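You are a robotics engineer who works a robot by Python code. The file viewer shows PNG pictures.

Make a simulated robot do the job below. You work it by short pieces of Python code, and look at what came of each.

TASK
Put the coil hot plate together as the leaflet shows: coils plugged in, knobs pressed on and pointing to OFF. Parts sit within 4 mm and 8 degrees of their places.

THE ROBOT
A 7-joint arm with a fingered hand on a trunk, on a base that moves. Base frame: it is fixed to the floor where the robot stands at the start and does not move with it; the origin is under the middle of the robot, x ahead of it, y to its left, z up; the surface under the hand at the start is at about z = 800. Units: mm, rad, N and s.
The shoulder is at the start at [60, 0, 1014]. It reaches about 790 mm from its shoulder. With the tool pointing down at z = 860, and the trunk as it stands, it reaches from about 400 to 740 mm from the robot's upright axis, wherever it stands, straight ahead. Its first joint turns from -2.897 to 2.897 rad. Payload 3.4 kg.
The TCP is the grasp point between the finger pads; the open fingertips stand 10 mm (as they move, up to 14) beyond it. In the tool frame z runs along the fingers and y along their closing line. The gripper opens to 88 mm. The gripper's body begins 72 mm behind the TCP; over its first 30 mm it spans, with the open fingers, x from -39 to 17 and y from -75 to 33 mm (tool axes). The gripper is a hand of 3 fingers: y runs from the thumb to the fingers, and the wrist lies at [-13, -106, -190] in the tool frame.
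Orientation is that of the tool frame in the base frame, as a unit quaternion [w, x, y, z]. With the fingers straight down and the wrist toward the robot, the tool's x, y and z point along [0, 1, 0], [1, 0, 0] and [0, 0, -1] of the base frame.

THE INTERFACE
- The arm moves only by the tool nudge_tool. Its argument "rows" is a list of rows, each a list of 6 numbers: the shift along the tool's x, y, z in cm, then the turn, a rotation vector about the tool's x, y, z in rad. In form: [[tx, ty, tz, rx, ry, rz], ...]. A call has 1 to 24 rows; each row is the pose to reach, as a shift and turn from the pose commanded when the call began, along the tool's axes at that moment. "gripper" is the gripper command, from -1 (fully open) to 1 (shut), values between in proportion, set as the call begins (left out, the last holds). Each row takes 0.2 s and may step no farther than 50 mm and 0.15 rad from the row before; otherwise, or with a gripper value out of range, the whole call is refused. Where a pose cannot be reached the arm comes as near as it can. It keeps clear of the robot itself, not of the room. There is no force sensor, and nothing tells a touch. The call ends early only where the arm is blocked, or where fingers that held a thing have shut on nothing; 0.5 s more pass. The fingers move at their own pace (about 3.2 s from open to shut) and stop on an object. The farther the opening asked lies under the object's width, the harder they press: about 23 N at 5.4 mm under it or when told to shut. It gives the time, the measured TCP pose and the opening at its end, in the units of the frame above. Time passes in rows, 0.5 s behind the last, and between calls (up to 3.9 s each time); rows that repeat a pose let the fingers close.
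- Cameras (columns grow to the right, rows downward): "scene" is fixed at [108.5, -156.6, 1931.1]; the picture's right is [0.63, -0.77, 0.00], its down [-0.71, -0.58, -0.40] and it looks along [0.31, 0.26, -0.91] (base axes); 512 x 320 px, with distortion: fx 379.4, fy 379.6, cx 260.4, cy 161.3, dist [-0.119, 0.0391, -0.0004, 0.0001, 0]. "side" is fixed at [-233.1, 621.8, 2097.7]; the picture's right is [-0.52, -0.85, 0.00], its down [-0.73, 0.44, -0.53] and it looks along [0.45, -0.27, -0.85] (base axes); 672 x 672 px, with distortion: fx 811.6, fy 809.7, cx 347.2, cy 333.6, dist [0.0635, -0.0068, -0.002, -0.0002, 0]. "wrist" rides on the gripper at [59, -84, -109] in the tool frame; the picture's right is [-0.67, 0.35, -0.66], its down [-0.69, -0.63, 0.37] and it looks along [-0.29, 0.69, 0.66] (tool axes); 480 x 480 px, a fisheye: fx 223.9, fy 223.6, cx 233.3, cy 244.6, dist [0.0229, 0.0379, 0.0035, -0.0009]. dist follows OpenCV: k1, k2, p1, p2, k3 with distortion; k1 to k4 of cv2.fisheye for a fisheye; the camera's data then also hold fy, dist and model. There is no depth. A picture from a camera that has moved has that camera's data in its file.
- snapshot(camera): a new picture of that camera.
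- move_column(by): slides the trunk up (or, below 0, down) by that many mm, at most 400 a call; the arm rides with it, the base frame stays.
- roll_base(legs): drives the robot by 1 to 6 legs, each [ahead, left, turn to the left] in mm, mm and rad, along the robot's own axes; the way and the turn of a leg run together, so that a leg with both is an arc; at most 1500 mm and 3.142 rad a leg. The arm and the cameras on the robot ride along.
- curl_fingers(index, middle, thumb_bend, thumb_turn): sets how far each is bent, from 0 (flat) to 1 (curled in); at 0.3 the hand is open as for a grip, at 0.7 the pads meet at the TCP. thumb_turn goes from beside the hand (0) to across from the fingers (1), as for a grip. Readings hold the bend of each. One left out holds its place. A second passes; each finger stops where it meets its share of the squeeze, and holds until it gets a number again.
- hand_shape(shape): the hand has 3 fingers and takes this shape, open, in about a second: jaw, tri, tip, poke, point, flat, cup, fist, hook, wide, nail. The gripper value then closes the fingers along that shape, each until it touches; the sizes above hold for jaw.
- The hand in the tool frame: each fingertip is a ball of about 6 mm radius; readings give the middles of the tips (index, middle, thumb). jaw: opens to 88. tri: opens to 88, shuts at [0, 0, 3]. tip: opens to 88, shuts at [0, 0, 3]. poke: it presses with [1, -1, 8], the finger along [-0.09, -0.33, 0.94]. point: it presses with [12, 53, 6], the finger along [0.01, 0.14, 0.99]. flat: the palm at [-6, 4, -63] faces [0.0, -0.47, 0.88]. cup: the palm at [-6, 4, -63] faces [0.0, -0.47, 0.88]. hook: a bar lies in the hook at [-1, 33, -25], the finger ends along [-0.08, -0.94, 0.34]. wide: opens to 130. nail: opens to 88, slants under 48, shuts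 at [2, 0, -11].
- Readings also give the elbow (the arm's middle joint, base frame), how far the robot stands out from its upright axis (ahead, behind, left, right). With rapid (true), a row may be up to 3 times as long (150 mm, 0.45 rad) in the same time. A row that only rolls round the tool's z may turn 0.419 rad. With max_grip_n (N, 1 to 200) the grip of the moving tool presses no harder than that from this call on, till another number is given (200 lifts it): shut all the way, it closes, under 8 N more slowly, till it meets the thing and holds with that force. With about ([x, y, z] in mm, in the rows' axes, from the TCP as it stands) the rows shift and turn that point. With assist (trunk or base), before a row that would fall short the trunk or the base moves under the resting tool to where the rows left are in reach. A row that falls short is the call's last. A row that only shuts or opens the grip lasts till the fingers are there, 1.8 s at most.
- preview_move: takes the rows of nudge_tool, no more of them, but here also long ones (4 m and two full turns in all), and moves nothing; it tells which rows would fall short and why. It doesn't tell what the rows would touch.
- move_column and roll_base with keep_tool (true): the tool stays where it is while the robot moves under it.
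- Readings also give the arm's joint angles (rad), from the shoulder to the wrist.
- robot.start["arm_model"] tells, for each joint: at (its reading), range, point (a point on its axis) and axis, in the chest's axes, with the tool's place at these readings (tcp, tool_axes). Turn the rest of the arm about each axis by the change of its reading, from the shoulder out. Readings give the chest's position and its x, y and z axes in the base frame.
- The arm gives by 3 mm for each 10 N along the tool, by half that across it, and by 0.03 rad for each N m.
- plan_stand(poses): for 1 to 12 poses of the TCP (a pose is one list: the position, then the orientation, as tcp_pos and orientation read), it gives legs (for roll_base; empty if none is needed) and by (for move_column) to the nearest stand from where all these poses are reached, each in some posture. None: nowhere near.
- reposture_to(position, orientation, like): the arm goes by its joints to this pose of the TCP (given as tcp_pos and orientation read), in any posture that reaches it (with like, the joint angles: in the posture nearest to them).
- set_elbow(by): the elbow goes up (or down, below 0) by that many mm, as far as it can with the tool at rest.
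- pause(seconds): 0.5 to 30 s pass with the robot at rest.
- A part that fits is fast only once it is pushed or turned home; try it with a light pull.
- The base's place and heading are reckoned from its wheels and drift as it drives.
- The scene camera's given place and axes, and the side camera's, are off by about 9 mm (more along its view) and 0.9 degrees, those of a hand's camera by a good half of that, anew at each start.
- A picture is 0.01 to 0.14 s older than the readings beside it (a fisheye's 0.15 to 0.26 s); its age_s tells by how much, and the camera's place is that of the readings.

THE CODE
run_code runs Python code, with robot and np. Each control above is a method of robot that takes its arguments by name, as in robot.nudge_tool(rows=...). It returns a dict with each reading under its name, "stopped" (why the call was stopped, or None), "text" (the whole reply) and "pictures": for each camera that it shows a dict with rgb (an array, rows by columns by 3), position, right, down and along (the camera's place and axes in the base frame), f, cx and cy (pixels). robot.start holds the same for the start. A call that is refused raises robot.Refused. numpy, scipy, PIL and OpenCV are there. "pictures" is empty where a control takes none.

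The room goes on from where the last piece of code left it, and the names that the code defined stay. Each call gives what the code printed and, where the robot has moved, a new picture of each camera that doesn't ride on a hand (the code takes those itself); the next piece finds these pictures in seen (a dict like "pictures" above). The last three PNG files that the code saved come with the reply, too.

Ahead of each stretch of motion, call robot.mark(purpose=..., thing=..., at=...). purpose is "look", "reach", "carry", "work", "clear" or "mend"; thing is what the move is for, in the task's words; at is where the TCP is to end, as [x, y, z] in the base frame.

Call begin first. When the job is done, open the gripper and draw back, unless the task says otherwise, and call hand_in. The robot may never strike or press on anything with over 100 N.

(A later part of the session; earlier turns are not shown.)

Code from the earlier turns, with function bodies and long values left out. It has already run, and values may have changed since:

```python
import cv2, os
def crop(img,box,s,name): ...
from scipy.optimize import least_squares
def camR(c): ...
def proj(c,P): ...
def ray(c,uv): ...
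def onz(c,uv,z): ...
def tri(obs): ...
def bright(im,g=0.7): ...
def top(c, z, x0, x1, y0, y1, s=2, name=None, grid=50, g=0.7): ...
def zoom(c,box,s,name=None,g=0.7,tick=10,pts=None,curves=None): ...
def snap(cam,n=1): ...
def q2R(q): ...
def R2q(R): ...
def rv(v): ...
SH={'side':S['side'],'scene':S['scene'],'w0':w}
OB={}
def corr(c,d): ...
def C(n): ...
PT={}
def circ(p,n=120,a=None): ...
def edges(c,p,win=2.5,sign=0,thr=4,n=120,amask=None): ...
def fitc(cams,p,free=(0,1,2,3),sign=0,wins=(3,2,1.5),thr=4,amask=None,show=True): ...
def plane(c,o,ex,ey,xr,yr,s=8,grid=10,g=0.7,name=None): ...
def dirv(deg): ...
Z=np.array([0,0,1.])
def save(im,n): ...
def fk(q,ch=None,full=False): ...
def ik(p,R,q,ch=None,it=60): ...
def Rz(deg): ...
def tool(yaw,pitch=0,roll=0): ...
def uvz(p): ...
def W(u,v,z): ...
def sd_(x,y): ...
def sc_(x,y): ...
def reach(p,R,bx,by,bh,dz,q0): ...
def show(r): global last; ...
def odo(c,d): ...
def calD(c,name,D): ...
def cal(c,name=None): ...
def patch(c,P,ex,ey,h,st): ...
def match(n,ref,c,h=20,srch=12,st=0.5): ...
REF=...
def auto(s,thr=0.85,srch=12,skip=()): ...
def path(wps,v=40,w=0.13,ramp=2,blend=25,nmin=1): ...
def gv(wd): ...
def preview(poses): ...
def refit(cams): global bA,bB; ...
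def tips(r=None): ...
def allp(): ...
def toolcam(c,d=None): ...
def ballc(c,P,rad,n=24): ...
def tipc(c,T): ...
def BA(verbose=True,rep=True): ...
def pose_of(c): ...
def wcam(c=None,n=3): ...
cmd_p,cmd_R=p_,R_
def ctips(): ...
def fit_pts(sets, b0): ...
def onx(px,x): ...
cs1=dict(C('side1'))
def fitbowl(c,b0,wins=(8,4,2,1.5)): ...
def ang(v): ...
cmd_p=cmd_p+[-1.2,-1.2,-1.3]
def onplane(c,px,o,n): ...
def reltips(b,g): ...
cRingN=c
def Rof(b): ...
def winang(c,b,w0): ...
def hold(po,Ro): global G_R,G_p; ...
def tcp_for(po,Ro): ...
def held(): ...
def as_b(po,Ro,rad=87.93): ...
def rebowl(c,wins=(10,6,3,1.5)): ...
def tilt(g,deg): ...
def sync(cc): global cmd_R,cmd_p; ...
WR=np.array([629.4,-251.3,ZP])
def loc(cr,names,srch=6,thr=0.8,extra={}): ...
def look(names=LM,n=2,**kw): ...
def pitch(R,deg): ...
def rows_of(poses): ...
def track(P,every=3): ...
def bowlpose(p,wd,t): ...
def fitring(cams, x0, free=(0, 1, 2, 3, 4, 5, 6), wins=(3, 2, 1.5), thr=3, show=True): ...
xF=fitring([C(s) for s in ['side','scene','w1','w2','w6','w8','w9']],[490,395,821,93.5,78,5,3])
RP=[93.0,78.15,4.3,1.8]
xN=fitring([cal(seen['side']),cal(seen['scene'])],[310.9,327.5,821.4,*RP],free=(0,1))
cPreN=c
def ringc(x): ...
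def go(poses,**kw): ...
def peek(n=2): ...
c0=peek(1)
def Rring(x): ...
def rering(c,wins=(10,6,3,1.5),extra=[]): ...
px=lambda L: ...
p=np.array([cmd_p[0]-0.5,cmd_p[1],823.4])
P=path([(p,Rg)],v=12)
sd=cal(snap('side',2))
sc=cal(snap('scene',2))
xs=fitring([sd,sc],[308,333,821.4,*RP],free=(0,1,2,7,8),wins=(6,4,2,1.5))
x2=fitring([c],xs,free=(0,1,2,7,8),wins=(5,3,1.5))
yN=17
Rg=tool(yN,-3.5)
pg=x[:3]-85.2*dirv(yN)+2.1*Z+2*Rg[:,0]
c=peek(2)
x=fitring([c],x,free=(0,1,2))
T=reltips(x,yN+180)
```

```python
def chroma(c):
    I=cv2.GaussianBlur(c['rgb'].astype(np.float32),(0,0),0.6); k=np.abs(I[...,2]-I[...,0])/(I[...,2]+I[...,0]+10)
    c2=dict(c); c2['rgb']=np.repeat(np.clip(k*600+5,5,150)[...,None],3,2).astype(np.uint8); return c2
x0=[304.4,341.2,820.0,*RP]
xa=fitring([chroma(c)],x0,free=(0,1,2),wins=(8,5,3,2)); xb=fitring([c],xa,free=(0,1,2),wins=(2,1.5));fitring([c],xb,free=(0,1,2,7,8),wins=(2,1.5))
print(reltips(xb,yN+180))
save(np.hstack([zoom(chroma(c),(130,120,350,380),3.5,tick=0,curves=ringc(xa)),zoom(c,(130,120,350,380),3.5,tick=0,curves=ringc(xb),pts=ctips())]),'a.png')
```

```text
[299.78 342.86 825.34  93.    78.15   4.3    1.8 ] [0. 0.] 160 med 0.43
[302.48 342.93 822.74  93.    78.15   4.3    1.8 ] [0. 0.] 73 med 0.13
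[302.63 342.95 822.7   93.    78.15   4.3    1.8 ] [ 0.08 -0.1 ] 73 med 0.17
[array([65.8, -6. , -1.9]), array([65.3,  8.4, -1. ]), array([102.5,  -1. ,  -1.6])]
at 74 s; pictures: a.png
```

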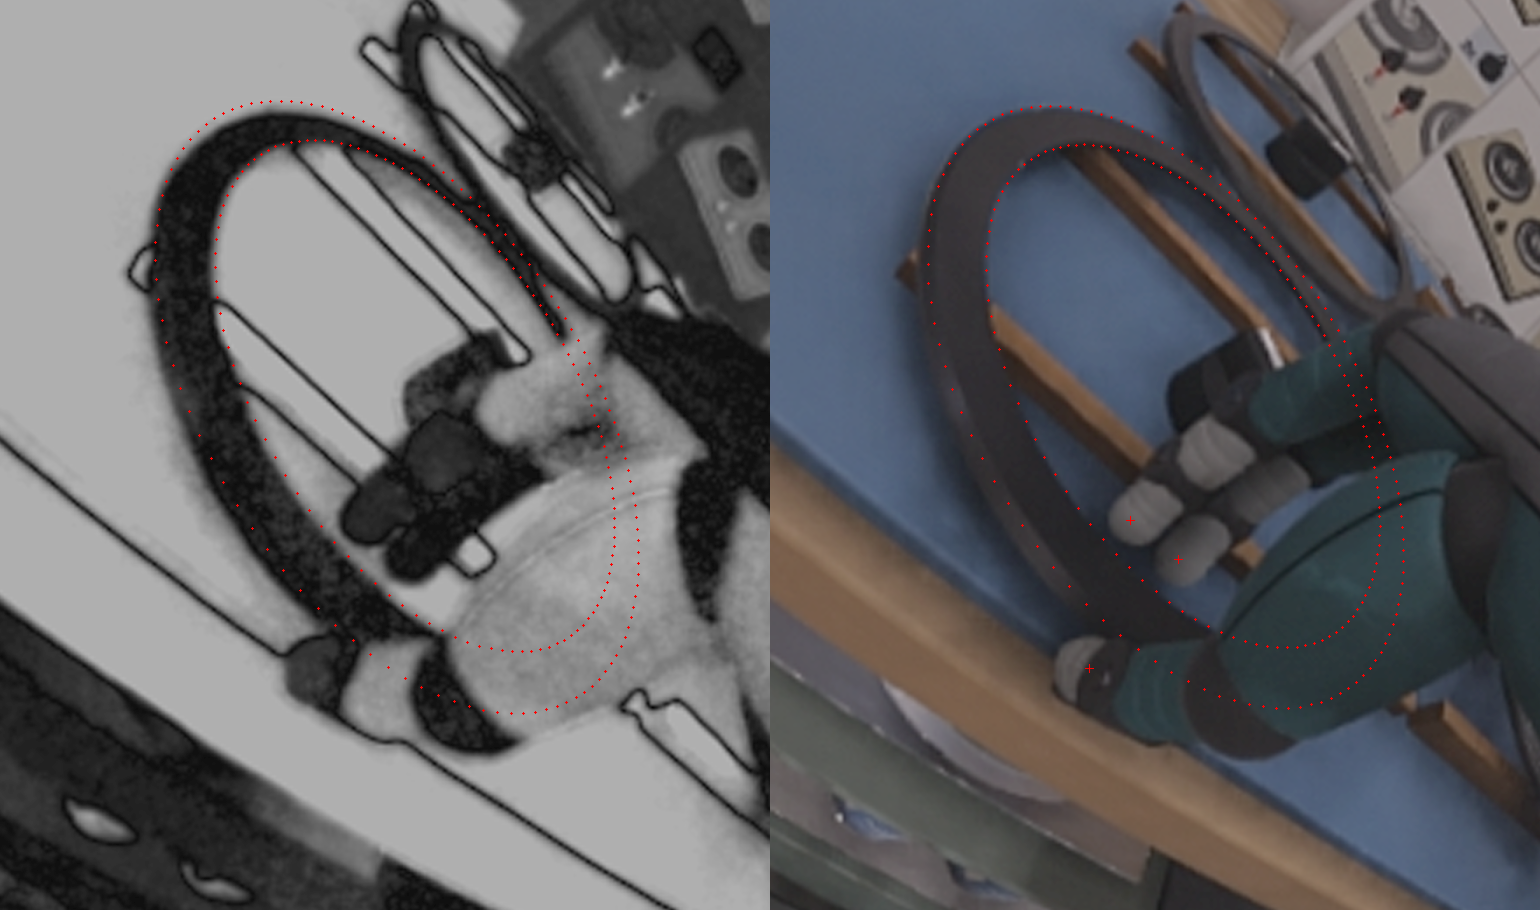

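```python
def chroma(c):
    I=cv2.GaussianBlur(c['rgb'].astype(np.float32),(0,0),0.5); k=np.maximum(I[...,2]-I[...,0],-3)
    c2=dict(c); c2['rgb']=np.repeat((k*2+12)[...,None],3,2); c2['chroma']=True; return c2
def fitring(cams,x0,free=(0,1,2,3,4,5,6),wins=(3,2,1.5),thr=3,show=True):
    x=np.array(list(x0)+[0,0],float)[:9]; free=list(free); bias=0.
    def cir(x,k):
        n=rv([x[8],-x[7],0])[:,2]; rad,dz=[(x[3],0),(x[3],x[5]),(x[4],0),(x[4],x[6])][k]; return np.array([*(x[:3]-dz*n),rad,x[7],x[8]])
    for win in wins:
        E=[]
        for cc in cams:
            d=rv([x[8],-x[7],0]).T@(cc['position']-x[:3])
            for k in range(4):
                rad=cir(x,k)[3]; face=lambda a:(d[0]*np.cos(np.radians(a))+d[1]*np.sin(np.radians(a)))>rad
                m=(lambda a:~face(a)) if k in(0,3) else face
                if m(np.arange(0,360,1.5)).sum()<2: continue
                a,e,n=edges(cc,cir(x,k),win,1 if k<2 else -1,thr,amask=m,n=240)
                if len(a): E.append((cc,k,a,e,n))
        def f(y):
            q=x.copy();q[free]=y[:-1]
            return np.concatenate([((proj(cc,circ(cir(q,k),a=a))-e)*n).sum(1)+y[-1]*(1 if k<2 else -1) for cc,k,a,e,n in E]+[[y[-1]*0.5]])
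        sol=least_squares(f,[*x[free],bias],loss='cauchy',f_scale=0.3 if win<4 else 1.0,x_scale='jac'); x[free]=sol.x[:-1]; bias=sol.x[-1]
    sdv=np.sqrt(np.diag(np.linalg.pinv(sol.jac.T@sol.jac)))*0.4
    if show: print(x[:7],np.degrees(x[7:]),[(k,len(a)) for _,k,a,_,_ in E][:4],'med %.2f bias %.2f'%(np.median(np.abs(sol.fun)),bias),'sd',sdv[:3])
    return x
fitring([chroma(C(s)) for s in ['w1','w2','w6','w8','w9']],xF)
xq=fitring([chroma(C(s)) for s in ['w2','w6','w8','w9']]+[chroma(cal(cPreN['raw'])),chroma(cal(cRingN['raw']))],xN)
fitring([chroma(c)],xb,free=(0,1,2),wins=(4,3,2))
r=robot.pause(seconds=0.5); show(r); c=peek(4)
x=fitring([chroma(c)],xb,free=(0,1,2),wins=(6,4,3,2)); fitring([chroma(c)],x,free=(0,1,2,7,8),wins=(3,2)); fitring([c],x,free=(0,1,2),wins=(2,1.5))
print(reltips(x,yN+180))
save(zoom(c,(130,120,350,380),4,tick=0,curves=ringc(x),pts=ctips()),'a.png')
```

```text
[490.27 394.93 821.28  92.47  78.4    5.85   0.57] [0. 0.] [(0, 54), (1, 30), (2, 58), (3, 57)] med 0.21 bias 0.18 sd [0.06 0.05 0.14]
[310.79 327.78 822.68  96.17  75.85   9.52   3.93] [0. 0.] [(0, 71), (1, 36), (2, 35), (3, 72)] med 0.22 bias -2.16 sd [0.06 0.07 0.21]
[301.78 342.82 823.43  93.    78.15   4.3    1.8 ] [0. 0.] [(0, 73), (1, 48), (2, 57), (3, 64)] med 0.39 bias -0.29 sd [0.24 0.15 0.2 ]
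{'stopped': None, 'time_s': 74.6, 'tcp_pos': [221.4, 319.1, 824.3], 'orientation': [0.019, 0.594, 0.804, 0.029], 'grip_width': 24.6, 'bend': [0.59, 0.58, 0.58, 1.0], 'fingertips': [[5.1, 18.1, 4.5], [-9.3, 18.6, 3.6], [0.3, -18.5, 1.7]], 'joint angles': [-0.778, 0.293, 0.504, 2.361, -1.323, 0.859, 2.405], 'robot x, y, heading': [74.1, -35.8, 0.36], 'chest position': [73.0, -33.6, 1014.9]}
sync [-0.11 -0.12 -0.02] [0.02 0.01 0.01]
[302.82 341.55 822.66  93.    78.15   4.3    1.8 ] [0. 0.] [(0, 69), (1, 48), (2, 56), (3, 62)] med 0.43 bias -0.26 sd [0.24 0.14 0.21]
[301.96 341.3  823.66  93.    78.15   4.3    1.8 ] [-0.06 -0.81] [(0, 69), (1, 48), (2, 54), (3, 63)] med 0.26 bias -0.05 sd [0.6  0.23 0.5 ]
[304.21 341.89 821.6   93.    78.15   4.3    1.8 ] [0. 0.] [(0, 51), (1, 17), (2, 53), (3, 47)] med 0.17 bias -0.06 sd [0.28 0.17 0.2 ]
[array([65.9, -7.3, -1.9]), array([65.4,  7.1, -1. ]), array([102.6,  -2.4,  -1.6])]
at 75 s; pictures: scene, side, a.png
```

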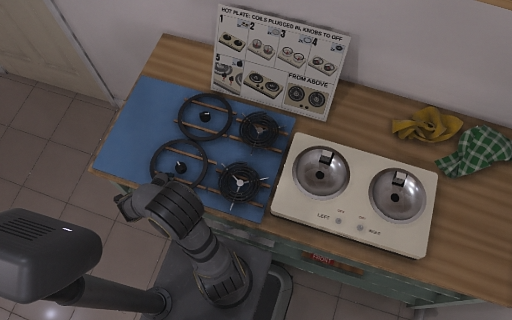

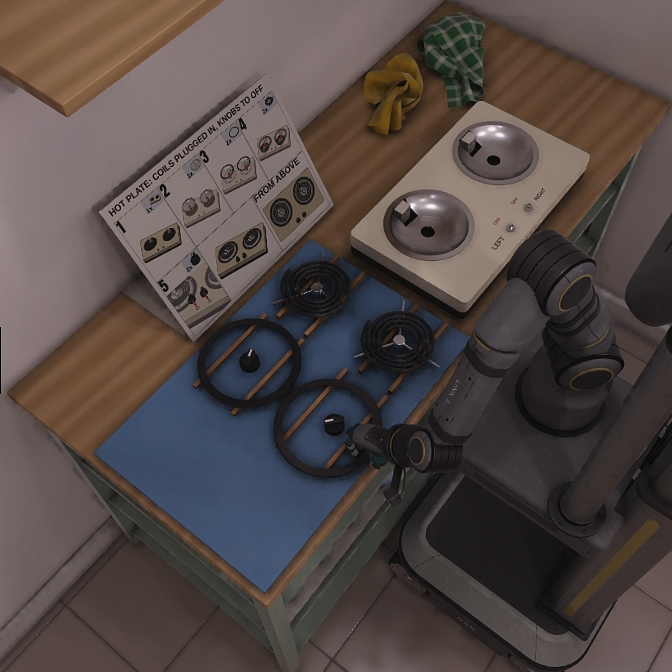

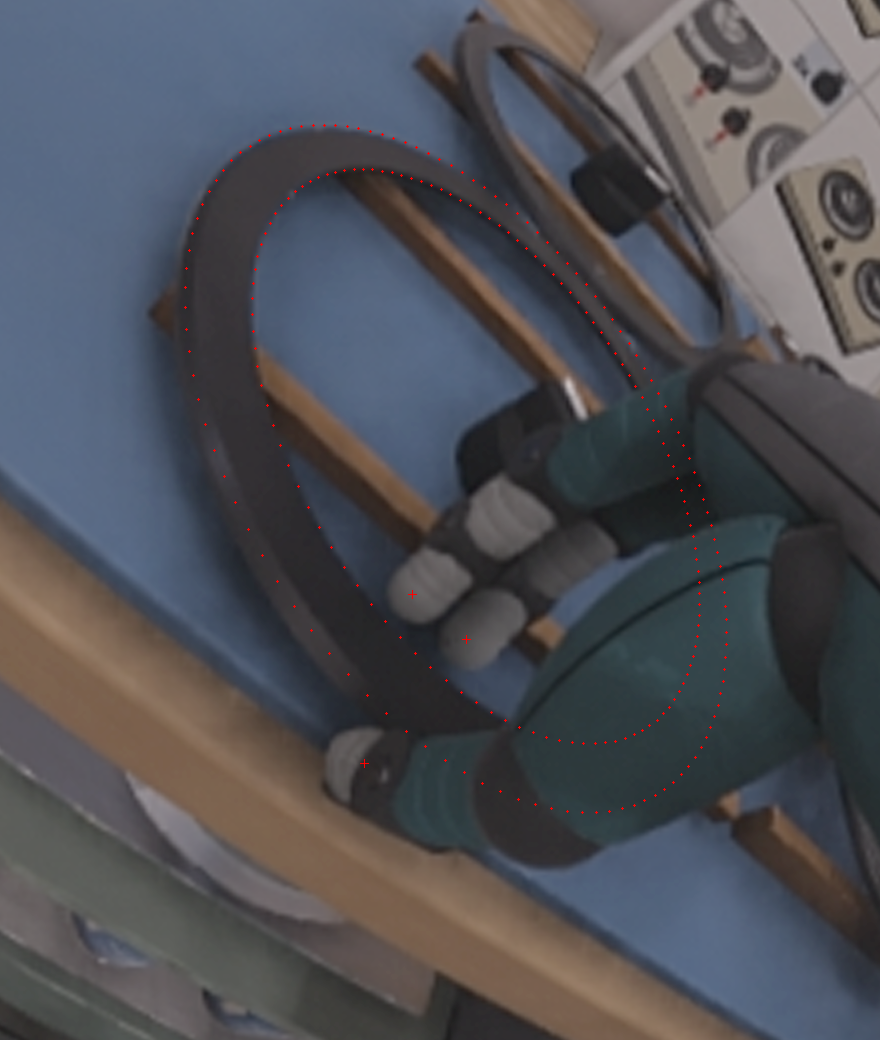

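```python
fitring([chroma(c)],[*x[:3],92.6,78.3,5.5,1.5],free=(0,1,2,5,6),wins=(3,2))
RP=[92.6,78.3,5.5,1.5]
x=fitring([chroma(c)],[*x[:3],*RP],free=(0,1,2),wins=(3,2)); print(reltips(x,yN+180))
robot.mark(purpose='reach',thing='trim ring',at=cmd_p.round().tolist())
r=go([(cmd_p,cmd_R)],gripper=1,max_grip_n=5)
c0=peek(2); x=fitring([chroma(c0)],x,free=(0,1,2,7,8),wins=(8,5,3,2)); print(reltips(x,yN+180)); hold(x[:3],Rring(x))
save(np.hstack([zoom(c,(130,120,350,380),3.5,tick=0),zoom(c0,(130,120,350,380),3.5,tick=0,curves=ringc(x),pts=ctips())]),'a.png')
```

```text
[304.33 342.19 821.43  92.6   78.3    5.57   0.15] [0. 0.] [(0, 68), (1, 49), (2, 57), (3, 63)] med 0.25 bias 0.03 sd [0.27 0.15 0.37]
[303.64 341.9  822.3   92.6   78.3    5.5    1.5 ] [0. 0.] [(0, 69), (1, 48), (2, 56), (3, 62)] med 0.28 bias -0.21 sd [0.2  0.12 0.18]
[array([66.8, -7.2, -1.5]), array([66.3,  7.2, -0.6]), array([103.4,  -2.3,  -1.2])]
{'stopped': None, 'time_s': 76.0, 'tcp_pos': [221.3, 319.1, 824.4], 'orientation': [0.018, 0.594, 0.804, 0.029], 'grip_width': 8.5, 'bend': [0.71, 0.7, 0.65, 1.0], 'fingertips': [[4.5, 5.1, 2.1], [-9.1, 6.9, 1.8], [-0.1, -8.1, 1.1]], 'joint angles': [-0.778, 0.293, 0.504, 2.361, -1.321, 0.859, 2.405], 'robot x, y, heading': [74.1, -35.8, 0.36], 'chest position': [72.9, -33.6, 1015.0]}
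rows 1 meas-cmd [-0.36  0.12  0.35] [ 0.09 -0.   -0.15]
sync [-0.17 -0.01  0.14] [ 0.    0.01 -0.01]
[297.07 340.13 830.7   92.6   78.3    5.5    1.5 ] [6.89 1.45] [(0, 74), (1, 70), (2, 43), (3, 47)] med 0.29 bias -0.11 sd [0.25 0.1  0.23]
[array([73.3, -6.4, -8.2]), array([71.4,  7.2, -7.9]), array([86.5, -1.7, -8.2])]
at 76 s; pictures: scene, side, a.png
```

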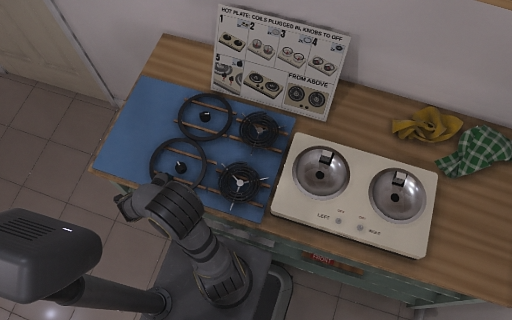

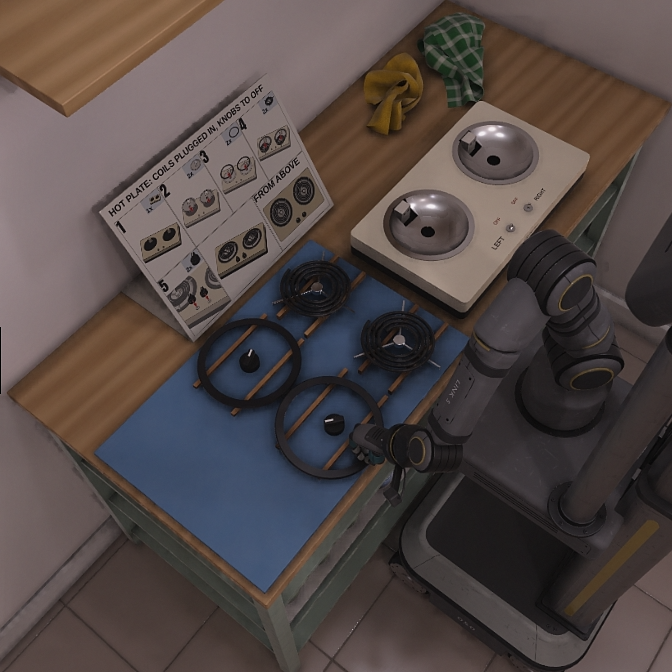

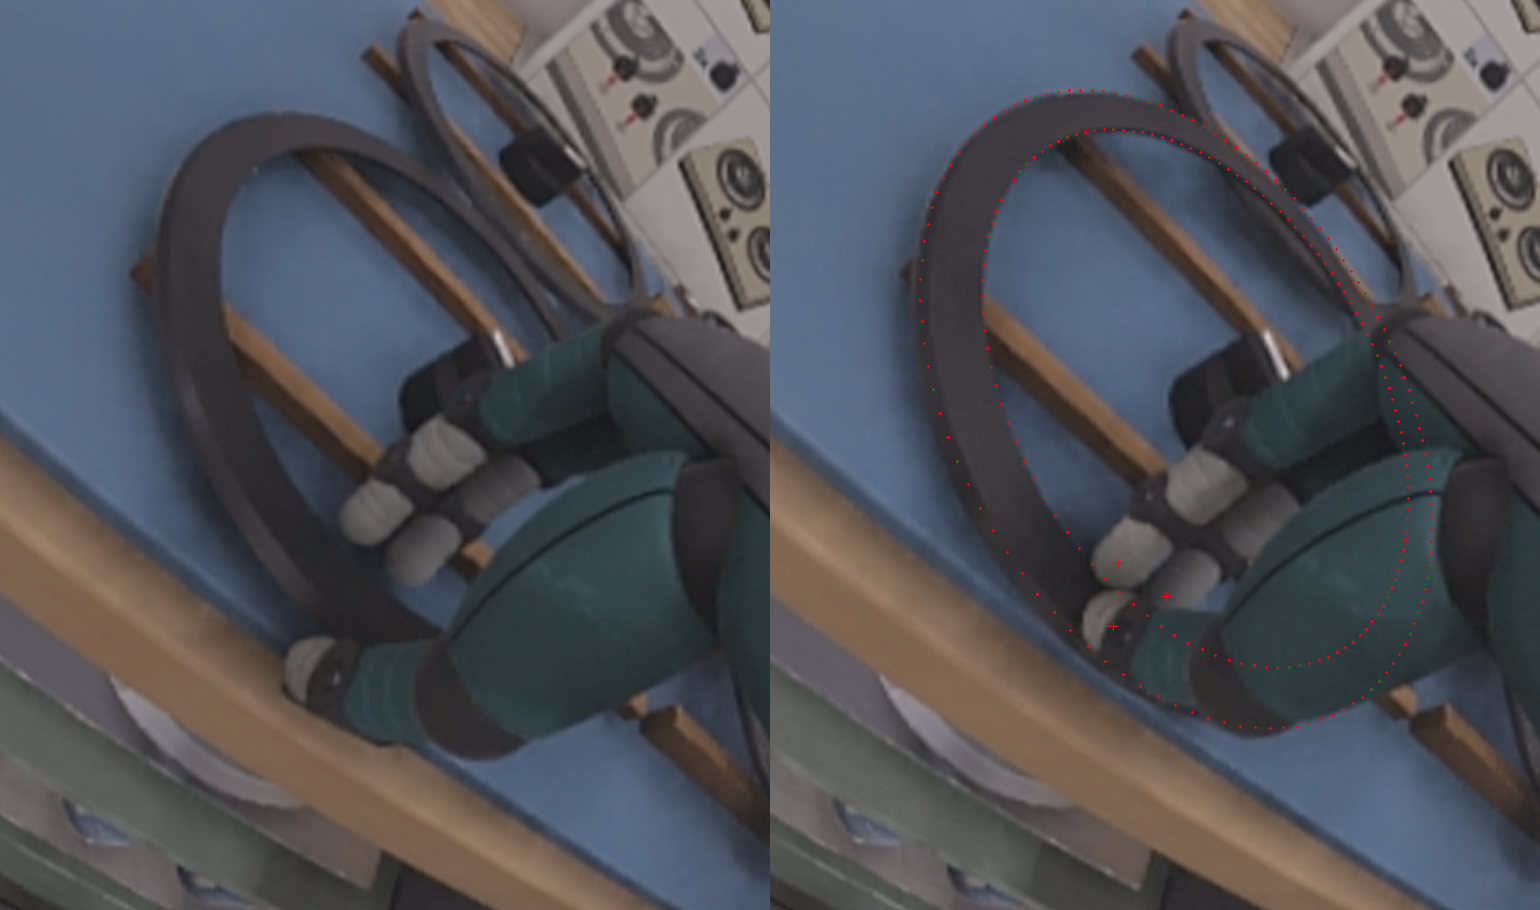

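```python
pc=np.array([302,340.,872]); yN=22; Rg=tool(yN,0)
robot.mark(purpose='mend',thing='trim ring',at=pc.round().tolist())
P=[(cmd_p,cmd_R)]*3+path([(cmd_p+[0,0,25],cmd_R),(cmd_p+[20,5,50],Rg),(pc,Rg)],v=22,blend=10,ramp=2)
r=go(P,gripper=-1,max_grip_n=15)
r=robot.curl_fingers(index=0.12,middle=0.12,thumb_bend=0.1); show(r)
c=peek(2); sd=cal(snap('side',2));sc=cal(snap('scene',2))
xs=fitring([chroma(sd),chroma(sc)],[300,340,821.4,*RP],free=(0,1,2,7,8),wins=(6,4,2,1.5))
save(zoom(c,(0,0,480,480),2.4,tick=0,curves=ringc(xs),pts=ctips()),'a.png')
save(zoom(sd,(260,340,440,500),7,tick=0,g=0.5,pts=ctips()),'b.png')
print(tri([(cs1,(458.7,163.7)),(toolcam(SH['w1']),(260,324))]))
```

```text
{'stopped': None, 'time_s': 80.0, 'tcp_pos': [303.6, 337.5, 870.8], 'orientation': [0.003, 0.562, 0.827, -0.002], 'grip_width': 86.4, 'bend': [0.31, 0.3, 0.29, 0.97], 'fingertips': [[4.7, 48.7, 2.0], [-9.2, 50.1, 3.2], [0.6, -50.3, 0.8]], 'joint angles': [-0.555, 0.176, 0.412, 2.234, -1.124, 0.646, 1.829], 'robot x, y, heading': [74.1, -35.8, 0.36], 'chest position': [73.1, -33.6, 1014.9]}
rows 11 meas-cmd [ 1.6 -2.5 -1.2] [-0.38 -0.16 -0.4 ]
{'stopped': None, 'time_s': 81.2, 'tcp_pos': [303.3, 337.4, 870.6], 'orientation': [0.003, 0.562, 0.827, -0.002], 'grip_width': 110.5, 'bend': [0.17, 0.13, 0.15, 0.97], 'fingertips': [[6.9, 63.8, -4.4], [-9.2, 74.0, -4.8], [-0.5, -61.1, -3.6]], 'joint angles': [-0.555, 0.176, 0.412, 2.236, -1.126, 0.648, 1.833], 'robot x, y, heading': [74.1, -35.8, 0.36], 'chest position': [73.1, -33.6, 1014.9]}
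sync [ 0.78 -2.64 -1.42] [-0.25  0.03 -0.39]
[307.34 342.16 821.92  92.6   78.3    5.5    1.5 ] [ 0.65 -0.48] [(0, 77), (1, 103), (2, 95), (3, 50)] med 0.19 bias 0.12 sd [0.15 0.11 0.35]
(array([  4.15, -37.98, -43.44]), [array([ 0. , -0.1]), array([-0.3, -0.1])])
at 81 s; pictures: scene, side, a.png, b.png
```

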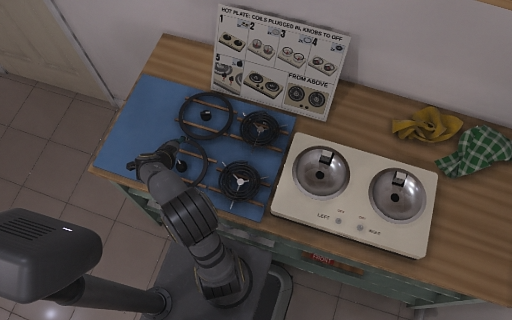

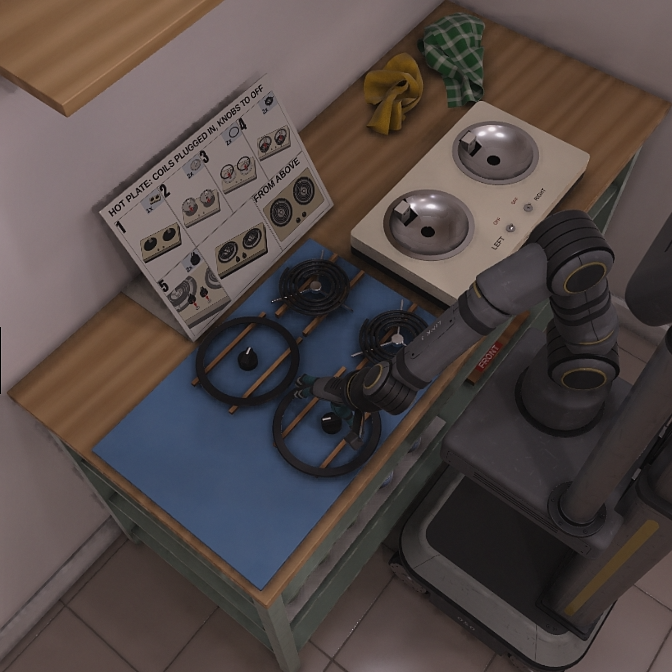

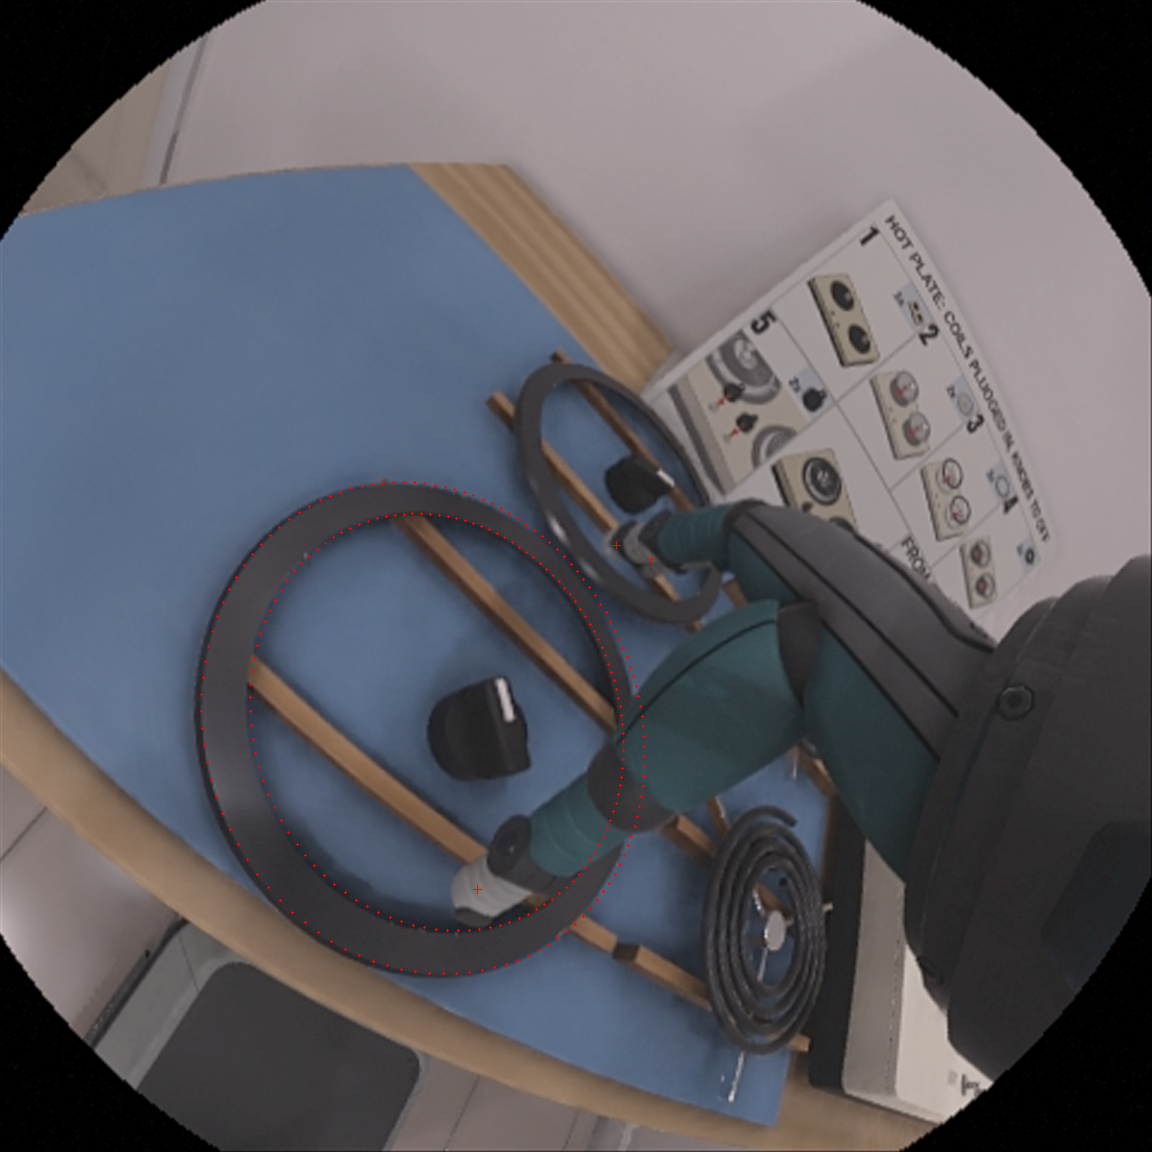

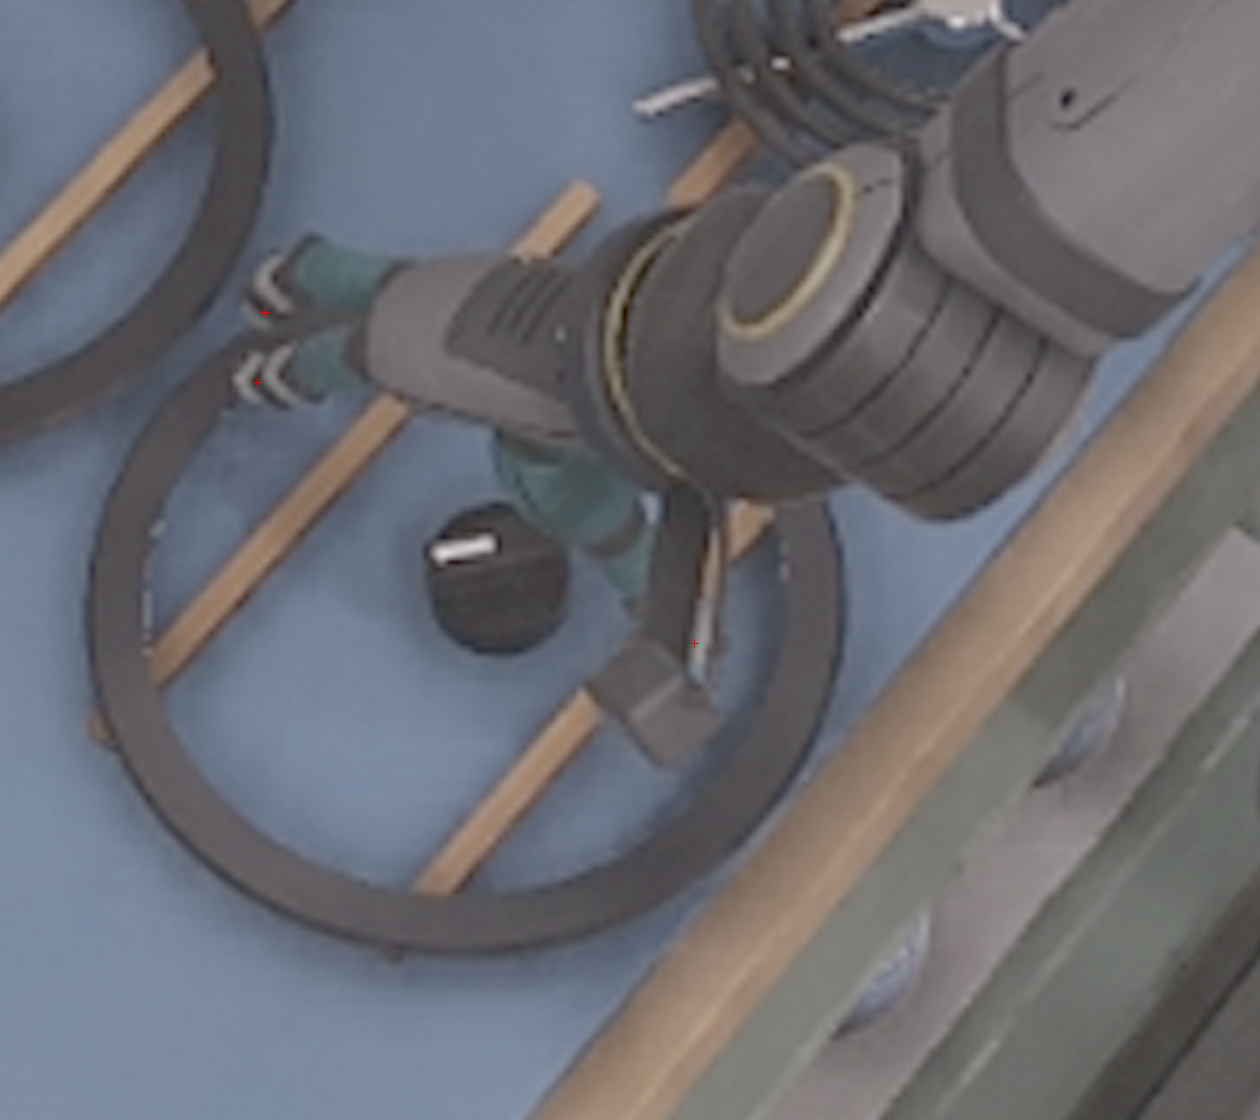

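```python
r=robot.hand_shape(shape='wide'); show(r)
c=peek(2); sd=cal(snap('side',2));sc=cal(snap('scene',2))
for n in ['matBL','matFL','hubN']:
    o,s_=match(n,'side',sd,12,14); 
    if o is not None: print(n,round(s_,2),onz(sd,o,PT[n][2])-onz(sd,OB['side'][n],PT[n][2]))
for n in ['matBR','hubF','shL','lcL']:
    o,s_=match(n,'side',sd,14,14); 
    if o is not None: print(n,round(s_,2),onz(sd,o,PT[n][2])-onz(sd,OB['side'][n],PT[n][2]))
x=fitring([chroma(c)],[*xs[:7],0,0],free=(0,1,2),wins=(6,4,3,2)); fitring([chroma(c)],x,free=(0,1,2,7,8))
save(zoom(c,(0,0,480,480),2.4,tick=0,curves=ringc(x),pts=ctips()+allp()),'a.png')
save(zoom(sd,(260,340,440,500),7,tick=0,g=0.5,pts=ctips()),'b.png')
```

```text
{'stopped': None, 'time_s': 82.1, 'tcp_pos': [303.3, 337.4, 870.6], 'orientation': [0.003, 0.562, 0.827, -0.002], 'grip_width': 129.1, 'bend': [0.14, 0.15, 0.0, 1.0], 'fingertips': [[4.8, 70.7, -11.6], [-9.9, 70.6, -10.8], [-1.6, -70.7, -13.0]], 'joint angles': [-0.555, 0.176, 0.412, 2.236, -1.126, 0.646, 1.833], 'robot x, y, heading': [74.1, -35.8, 0.36], 'chest position': [73.1, -33.6, 1014.9]}
sync [0. 0. 0.] [ 0. -0. -0.]
matBL 0.96 [7.4  1.91 0.  ]
matFL 0.98 [6.9  3.14 0.  ]
hubN 0.95 [3.31 1.52 0.  ]
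matBR 0.96 [ 0.89 -1.78  0.  ]
hubF 0.86 [3.59 0.16 0.  ]
shL 0.81 [0.96 0.07 0.  ]
lcL 1.0 [-0.03  0.01  0.  ]
[305.3  342.45 821.63  92.6   78.3    5.5    1.5 ] [0. 0.] [(0, 166), (1, 35), (2, 49), (3, 94)] med 0.35 bias -0.08 sd [0.09 0.07 0.13]
[305.21 342.38 821.66  92.6   78.3    5.5    1.5 ] [0.07 0.1 ] [(0, 162), (1, 35), (2, 43), (3, 93)] med 0.30 bias -0.12 sd [0.1  0.12 0.2 ]
at 82 s; pictures: scene, side, a.png, b.png
```

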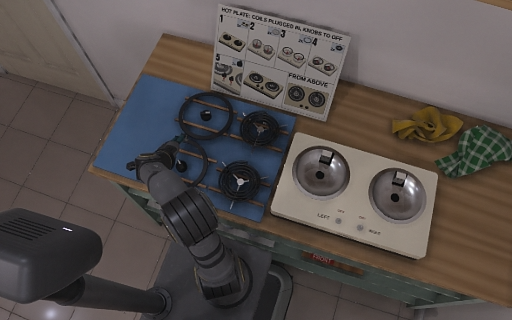

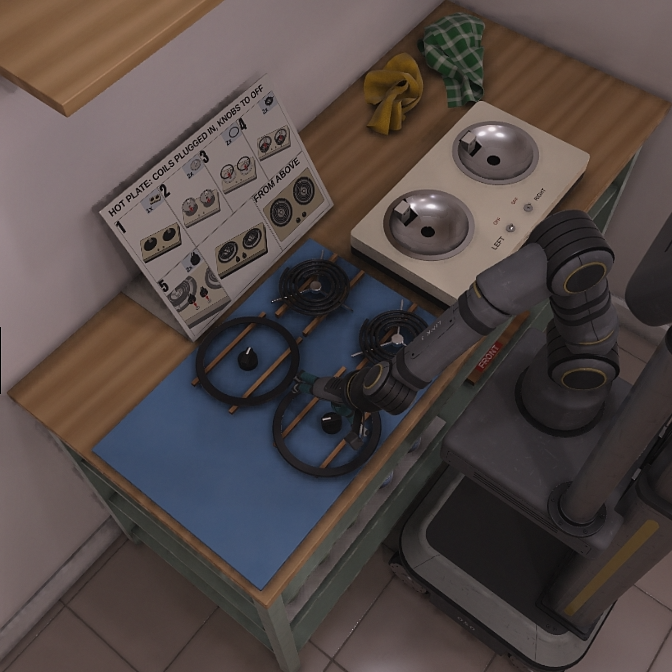

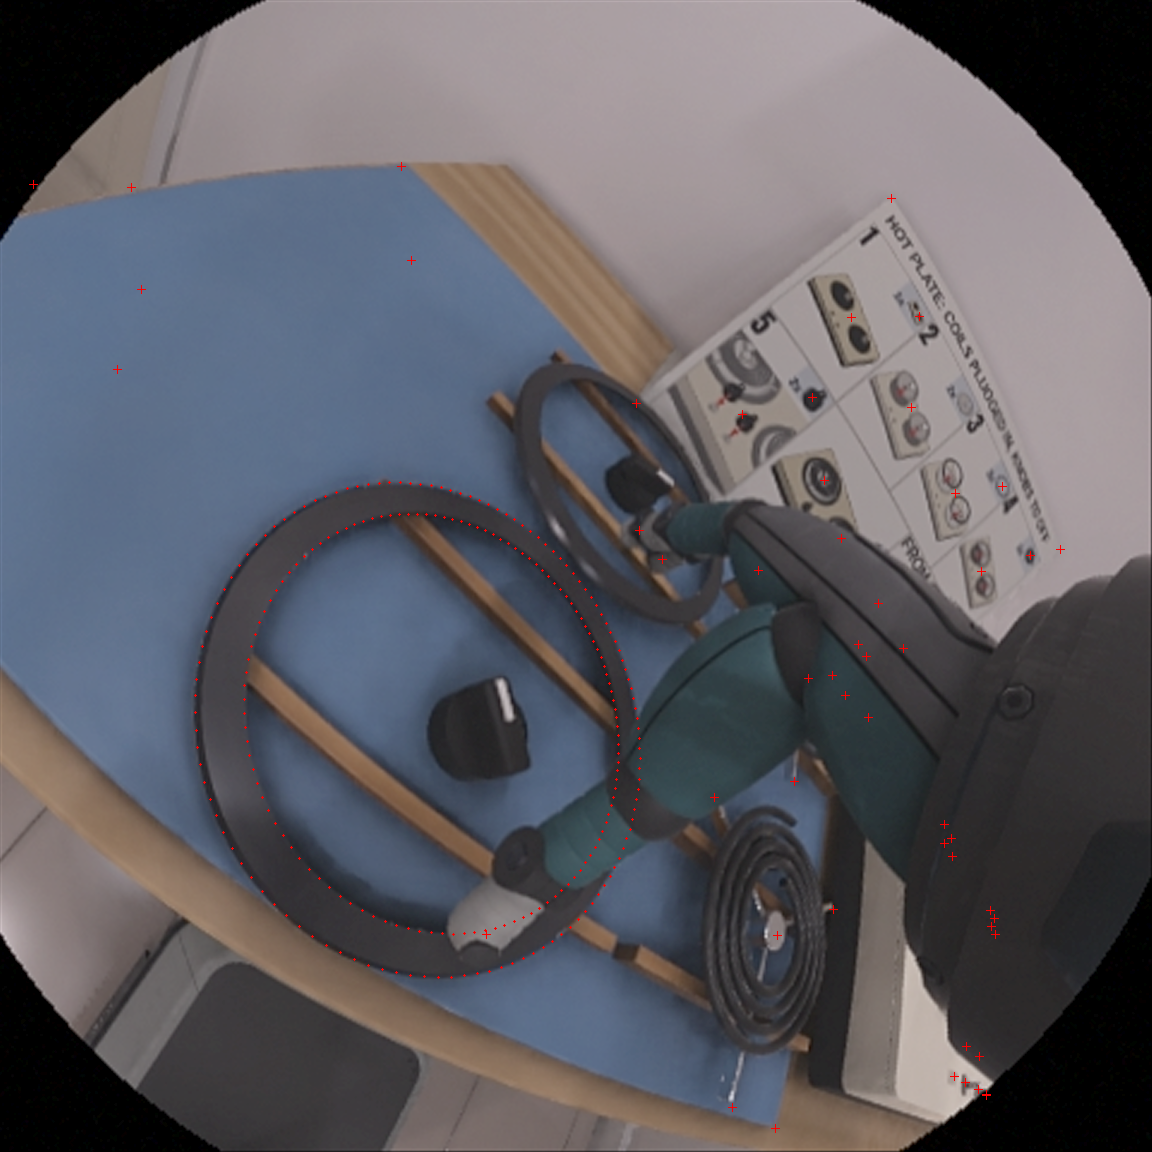

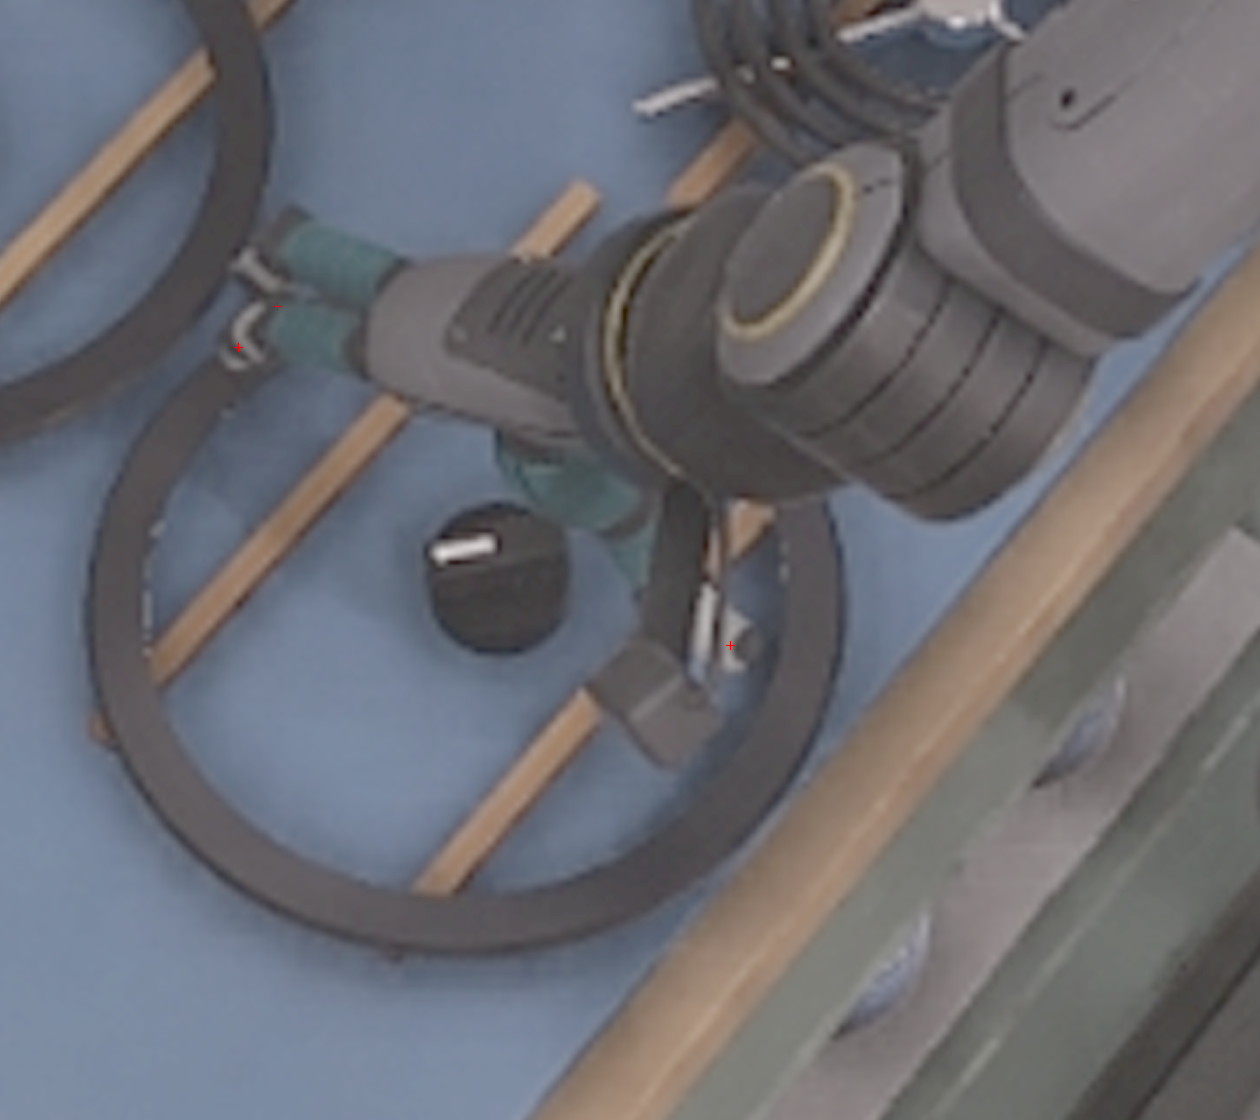

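```python
r=robot.curl_fingers(index=0.08,middle=0.17); show(r)
c=peek(2); sd=cal(snap('side',2))
save(np.hstack([zoom(c,(170,180,340,420),4,tick=0,pts=ctips()),zoom(sd,(280,350,400,470),8,tick=0,g=0.5,pts=ctips())]),'a.png')
```

```text
{'stopped': None, 'time_s': 83.5, 'tcp_pos': [303.3, 337.4, 870.6], 'orientation': [0.003, 0.562, 0.827, -0.002], 'grip_width': 129.8, 'bend': [0.09, 0.19, 0.0, 0.99], 'fingertips': [[8.2, 72.5, -12.9], [-10.2, 66.4, -0.1], [-0.1, -70.5, -13.3]], 'joint angles': [-0.555, 0.176, 0.412, 2.236, -1.126, 0.648, 1.833], 'robot x, y, heading': [74.1, -35.8, 0.36], 'chest position': [73.1, -33.6, 1014.9]}
sync [-0. -0. -0.] [-0.  0.  0.]
at 84 s; pictures: scene, side, a.png
```

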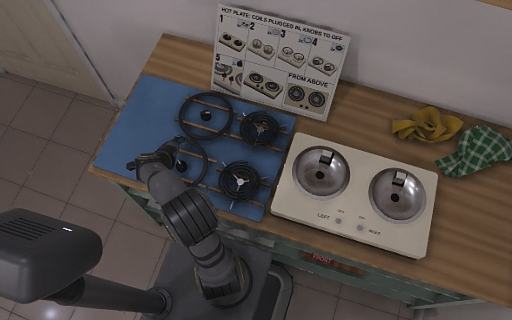

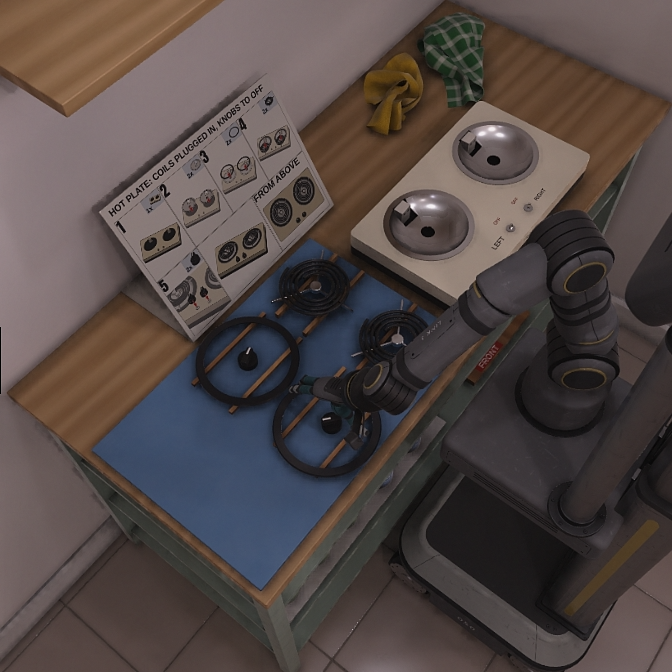

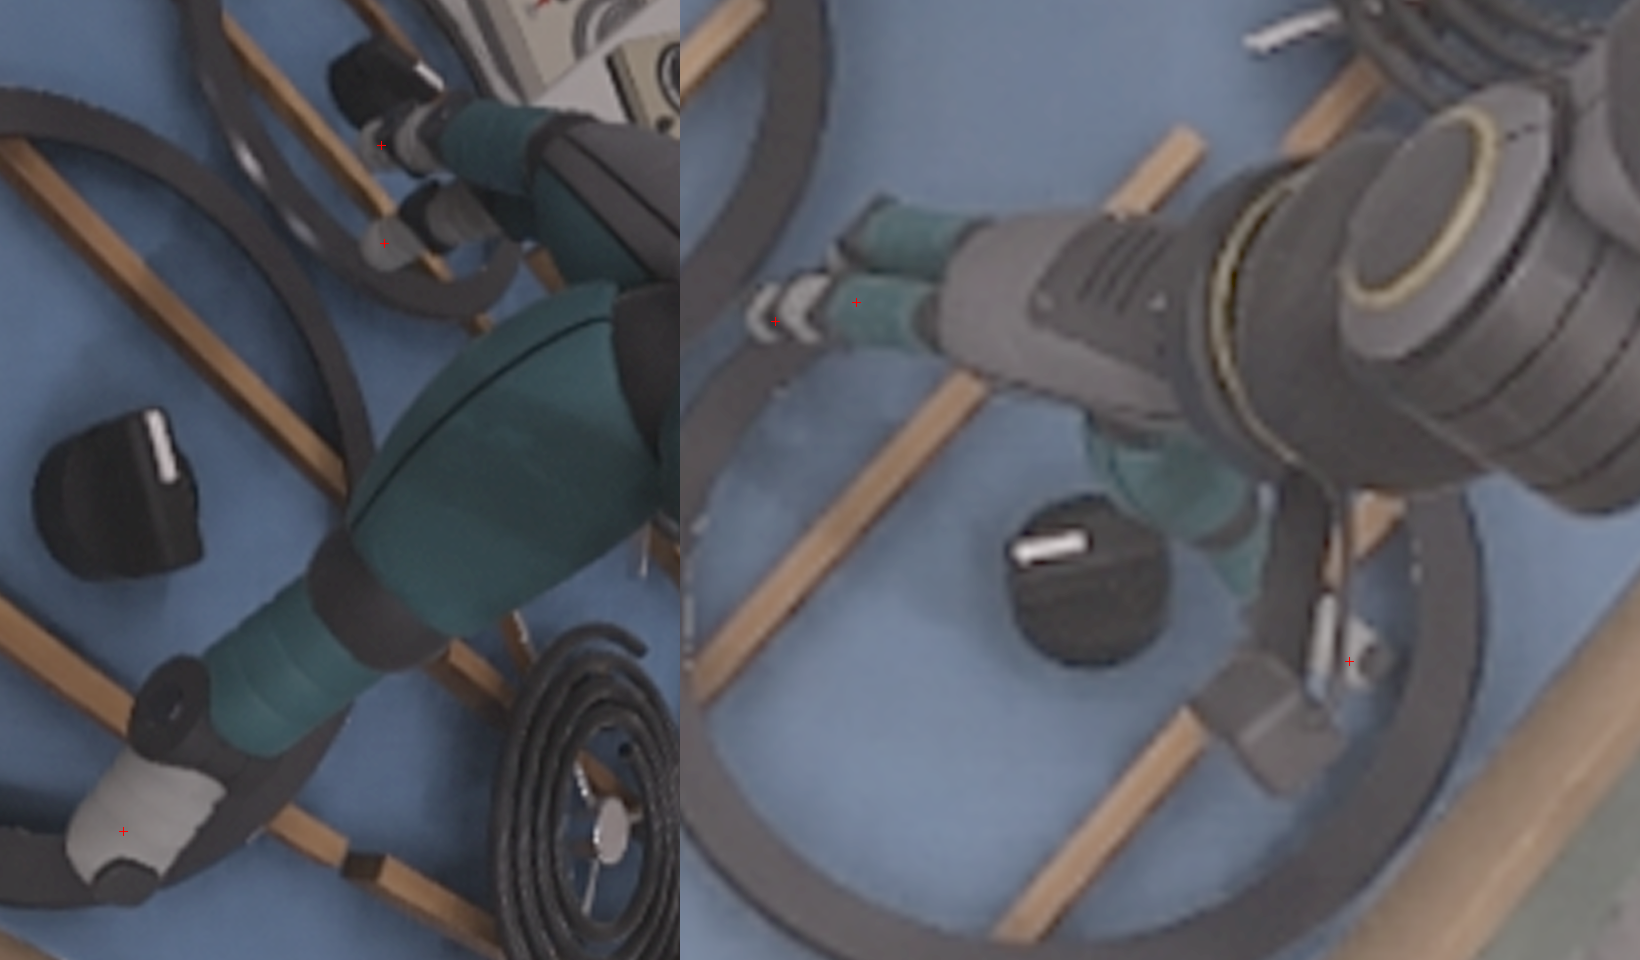

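```python
for n in ['matBR','matFR','hubF','matBL','matFL','hubN']: REF.pop(n,None)
dN=20; Rg=tool(dN-12,0); pg=x[:3]-84.5*dirv(dN)-1.5*Z
robot.mark(purpose='reach',thing='trim ring',at=pg.round().tolist())
r=robot.hand_shape(shape='jaw')
P=path([(pg+[10,4,42],Rg),(pg+[0,0,22],Rg),(pg,Rg)],v=11,ramp=3,blend=10); print(len(P))
r=go(P,gripper=gv(30))
c=peek(1); x=fitring([chroma(c)],x,free=(0,1,2),wins=(5,3,2)); T=reltips(x,dN+180); print(T)
assert max(T[0][0],T[1][0])<71 and T[2][0]>100
r=go([(cmd_p,cmd_R)],gripper=1,max_grip_n=10)
def fixed(n=1): return cal(snap('side',n)),cal(snap('scene',n))
c=peek(1); sd,sc=fixed()
b0,_=as_b(x[:3]+5*Z,tilt(dN+180,7)); x1=fitring([sd,sc],[*b0[:3],*RP,b0[4],b0[5]],free=(0,1,2,7,8),wins=(6,4,2,1.5))
save(zoom(c,(130,120,350,380),4,tick=0,curves=ringc(x1),pts=ctips()),'a.png')
```

```text
14
{'stopped': None, 'time_s': 87.6, 'tcp_pos': [227.2, 314.2, 820.4], 'orientation': [0.002, 0.653, 0.757, 0.002], 'grip_width': 29.7, 'bend': [0.57, 0.57, 0.58, 1.0], 'fingertips': [[5.0, 19.0, 3.1], [-9.4, 21.5, 3.0], [0.3, -22.7, 3.3]], 'joint angles': [-0.768, 0.318, 0.48, 2.3, -1.168, 0.881, 2.367], 'robot x, y, heading': [74.1, -35.8, 0.36], 'chest position': [73.0, -33.5, 1014.9]}
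rows 14 meas-cmd [1.3  0.65 0.27] [ 0.02 -0.32  0.44]
sync [1.18 0.42 0.74] [ 0.03 -0.16  0.43]
[305.62 342.15 820.63  92.6   78.3    5.5    1.5 ] [0. 0.] [(0, 99), (1, 55), (2, 64), (3, 79)] med 0.30 bias -0.11 sd [0.14 0.1  0.13]
[array([63.8, -1.5, -2.8]), array([64.3, 13.1, -2.7]), array([105.6,  -5.2,  -3.1])]
{'stopped': None, 'time_s': 89.4, 'tcp_pos': [227.2, 314.2, 820.4], 'orientation': [0.002, 0.653, 0.757, 0.002], 'grip_width': 4.6, 'bend': [0.71, 0.71, 0.74, 1.0], 'fingertips': [[4.7, 5.3, 1.8], [-8.8, 5.9, 2.7], [0.7, -2.7, 0.1]], 'joint angles': [-0.768, 0.318, 0.48, 2.3, -1.166, 0.881, 2.367], 'robot x, y, heading': [74.1, -35.8, 0.36], 'chest position': [73.0, -33.5, 1014.9]}
rows 1 meas-cmd [ 0.13  0.23 -0.47] [-0.   -0.16  0.01]
sync [ 0.05 -0.02  0.  ] [-0.   -0.01 -0.02]
[312.35 338.97 827.6   92.6   78.3    5.5    1.5 ] [-6.74 -2.35] [(0, 128), (1, 71), (2, 76), (3, 88)] med 0.20 bias 0.08 sd [0.15 0.08 0.28]
at 89 s; pictures: scene, side, a.png
```

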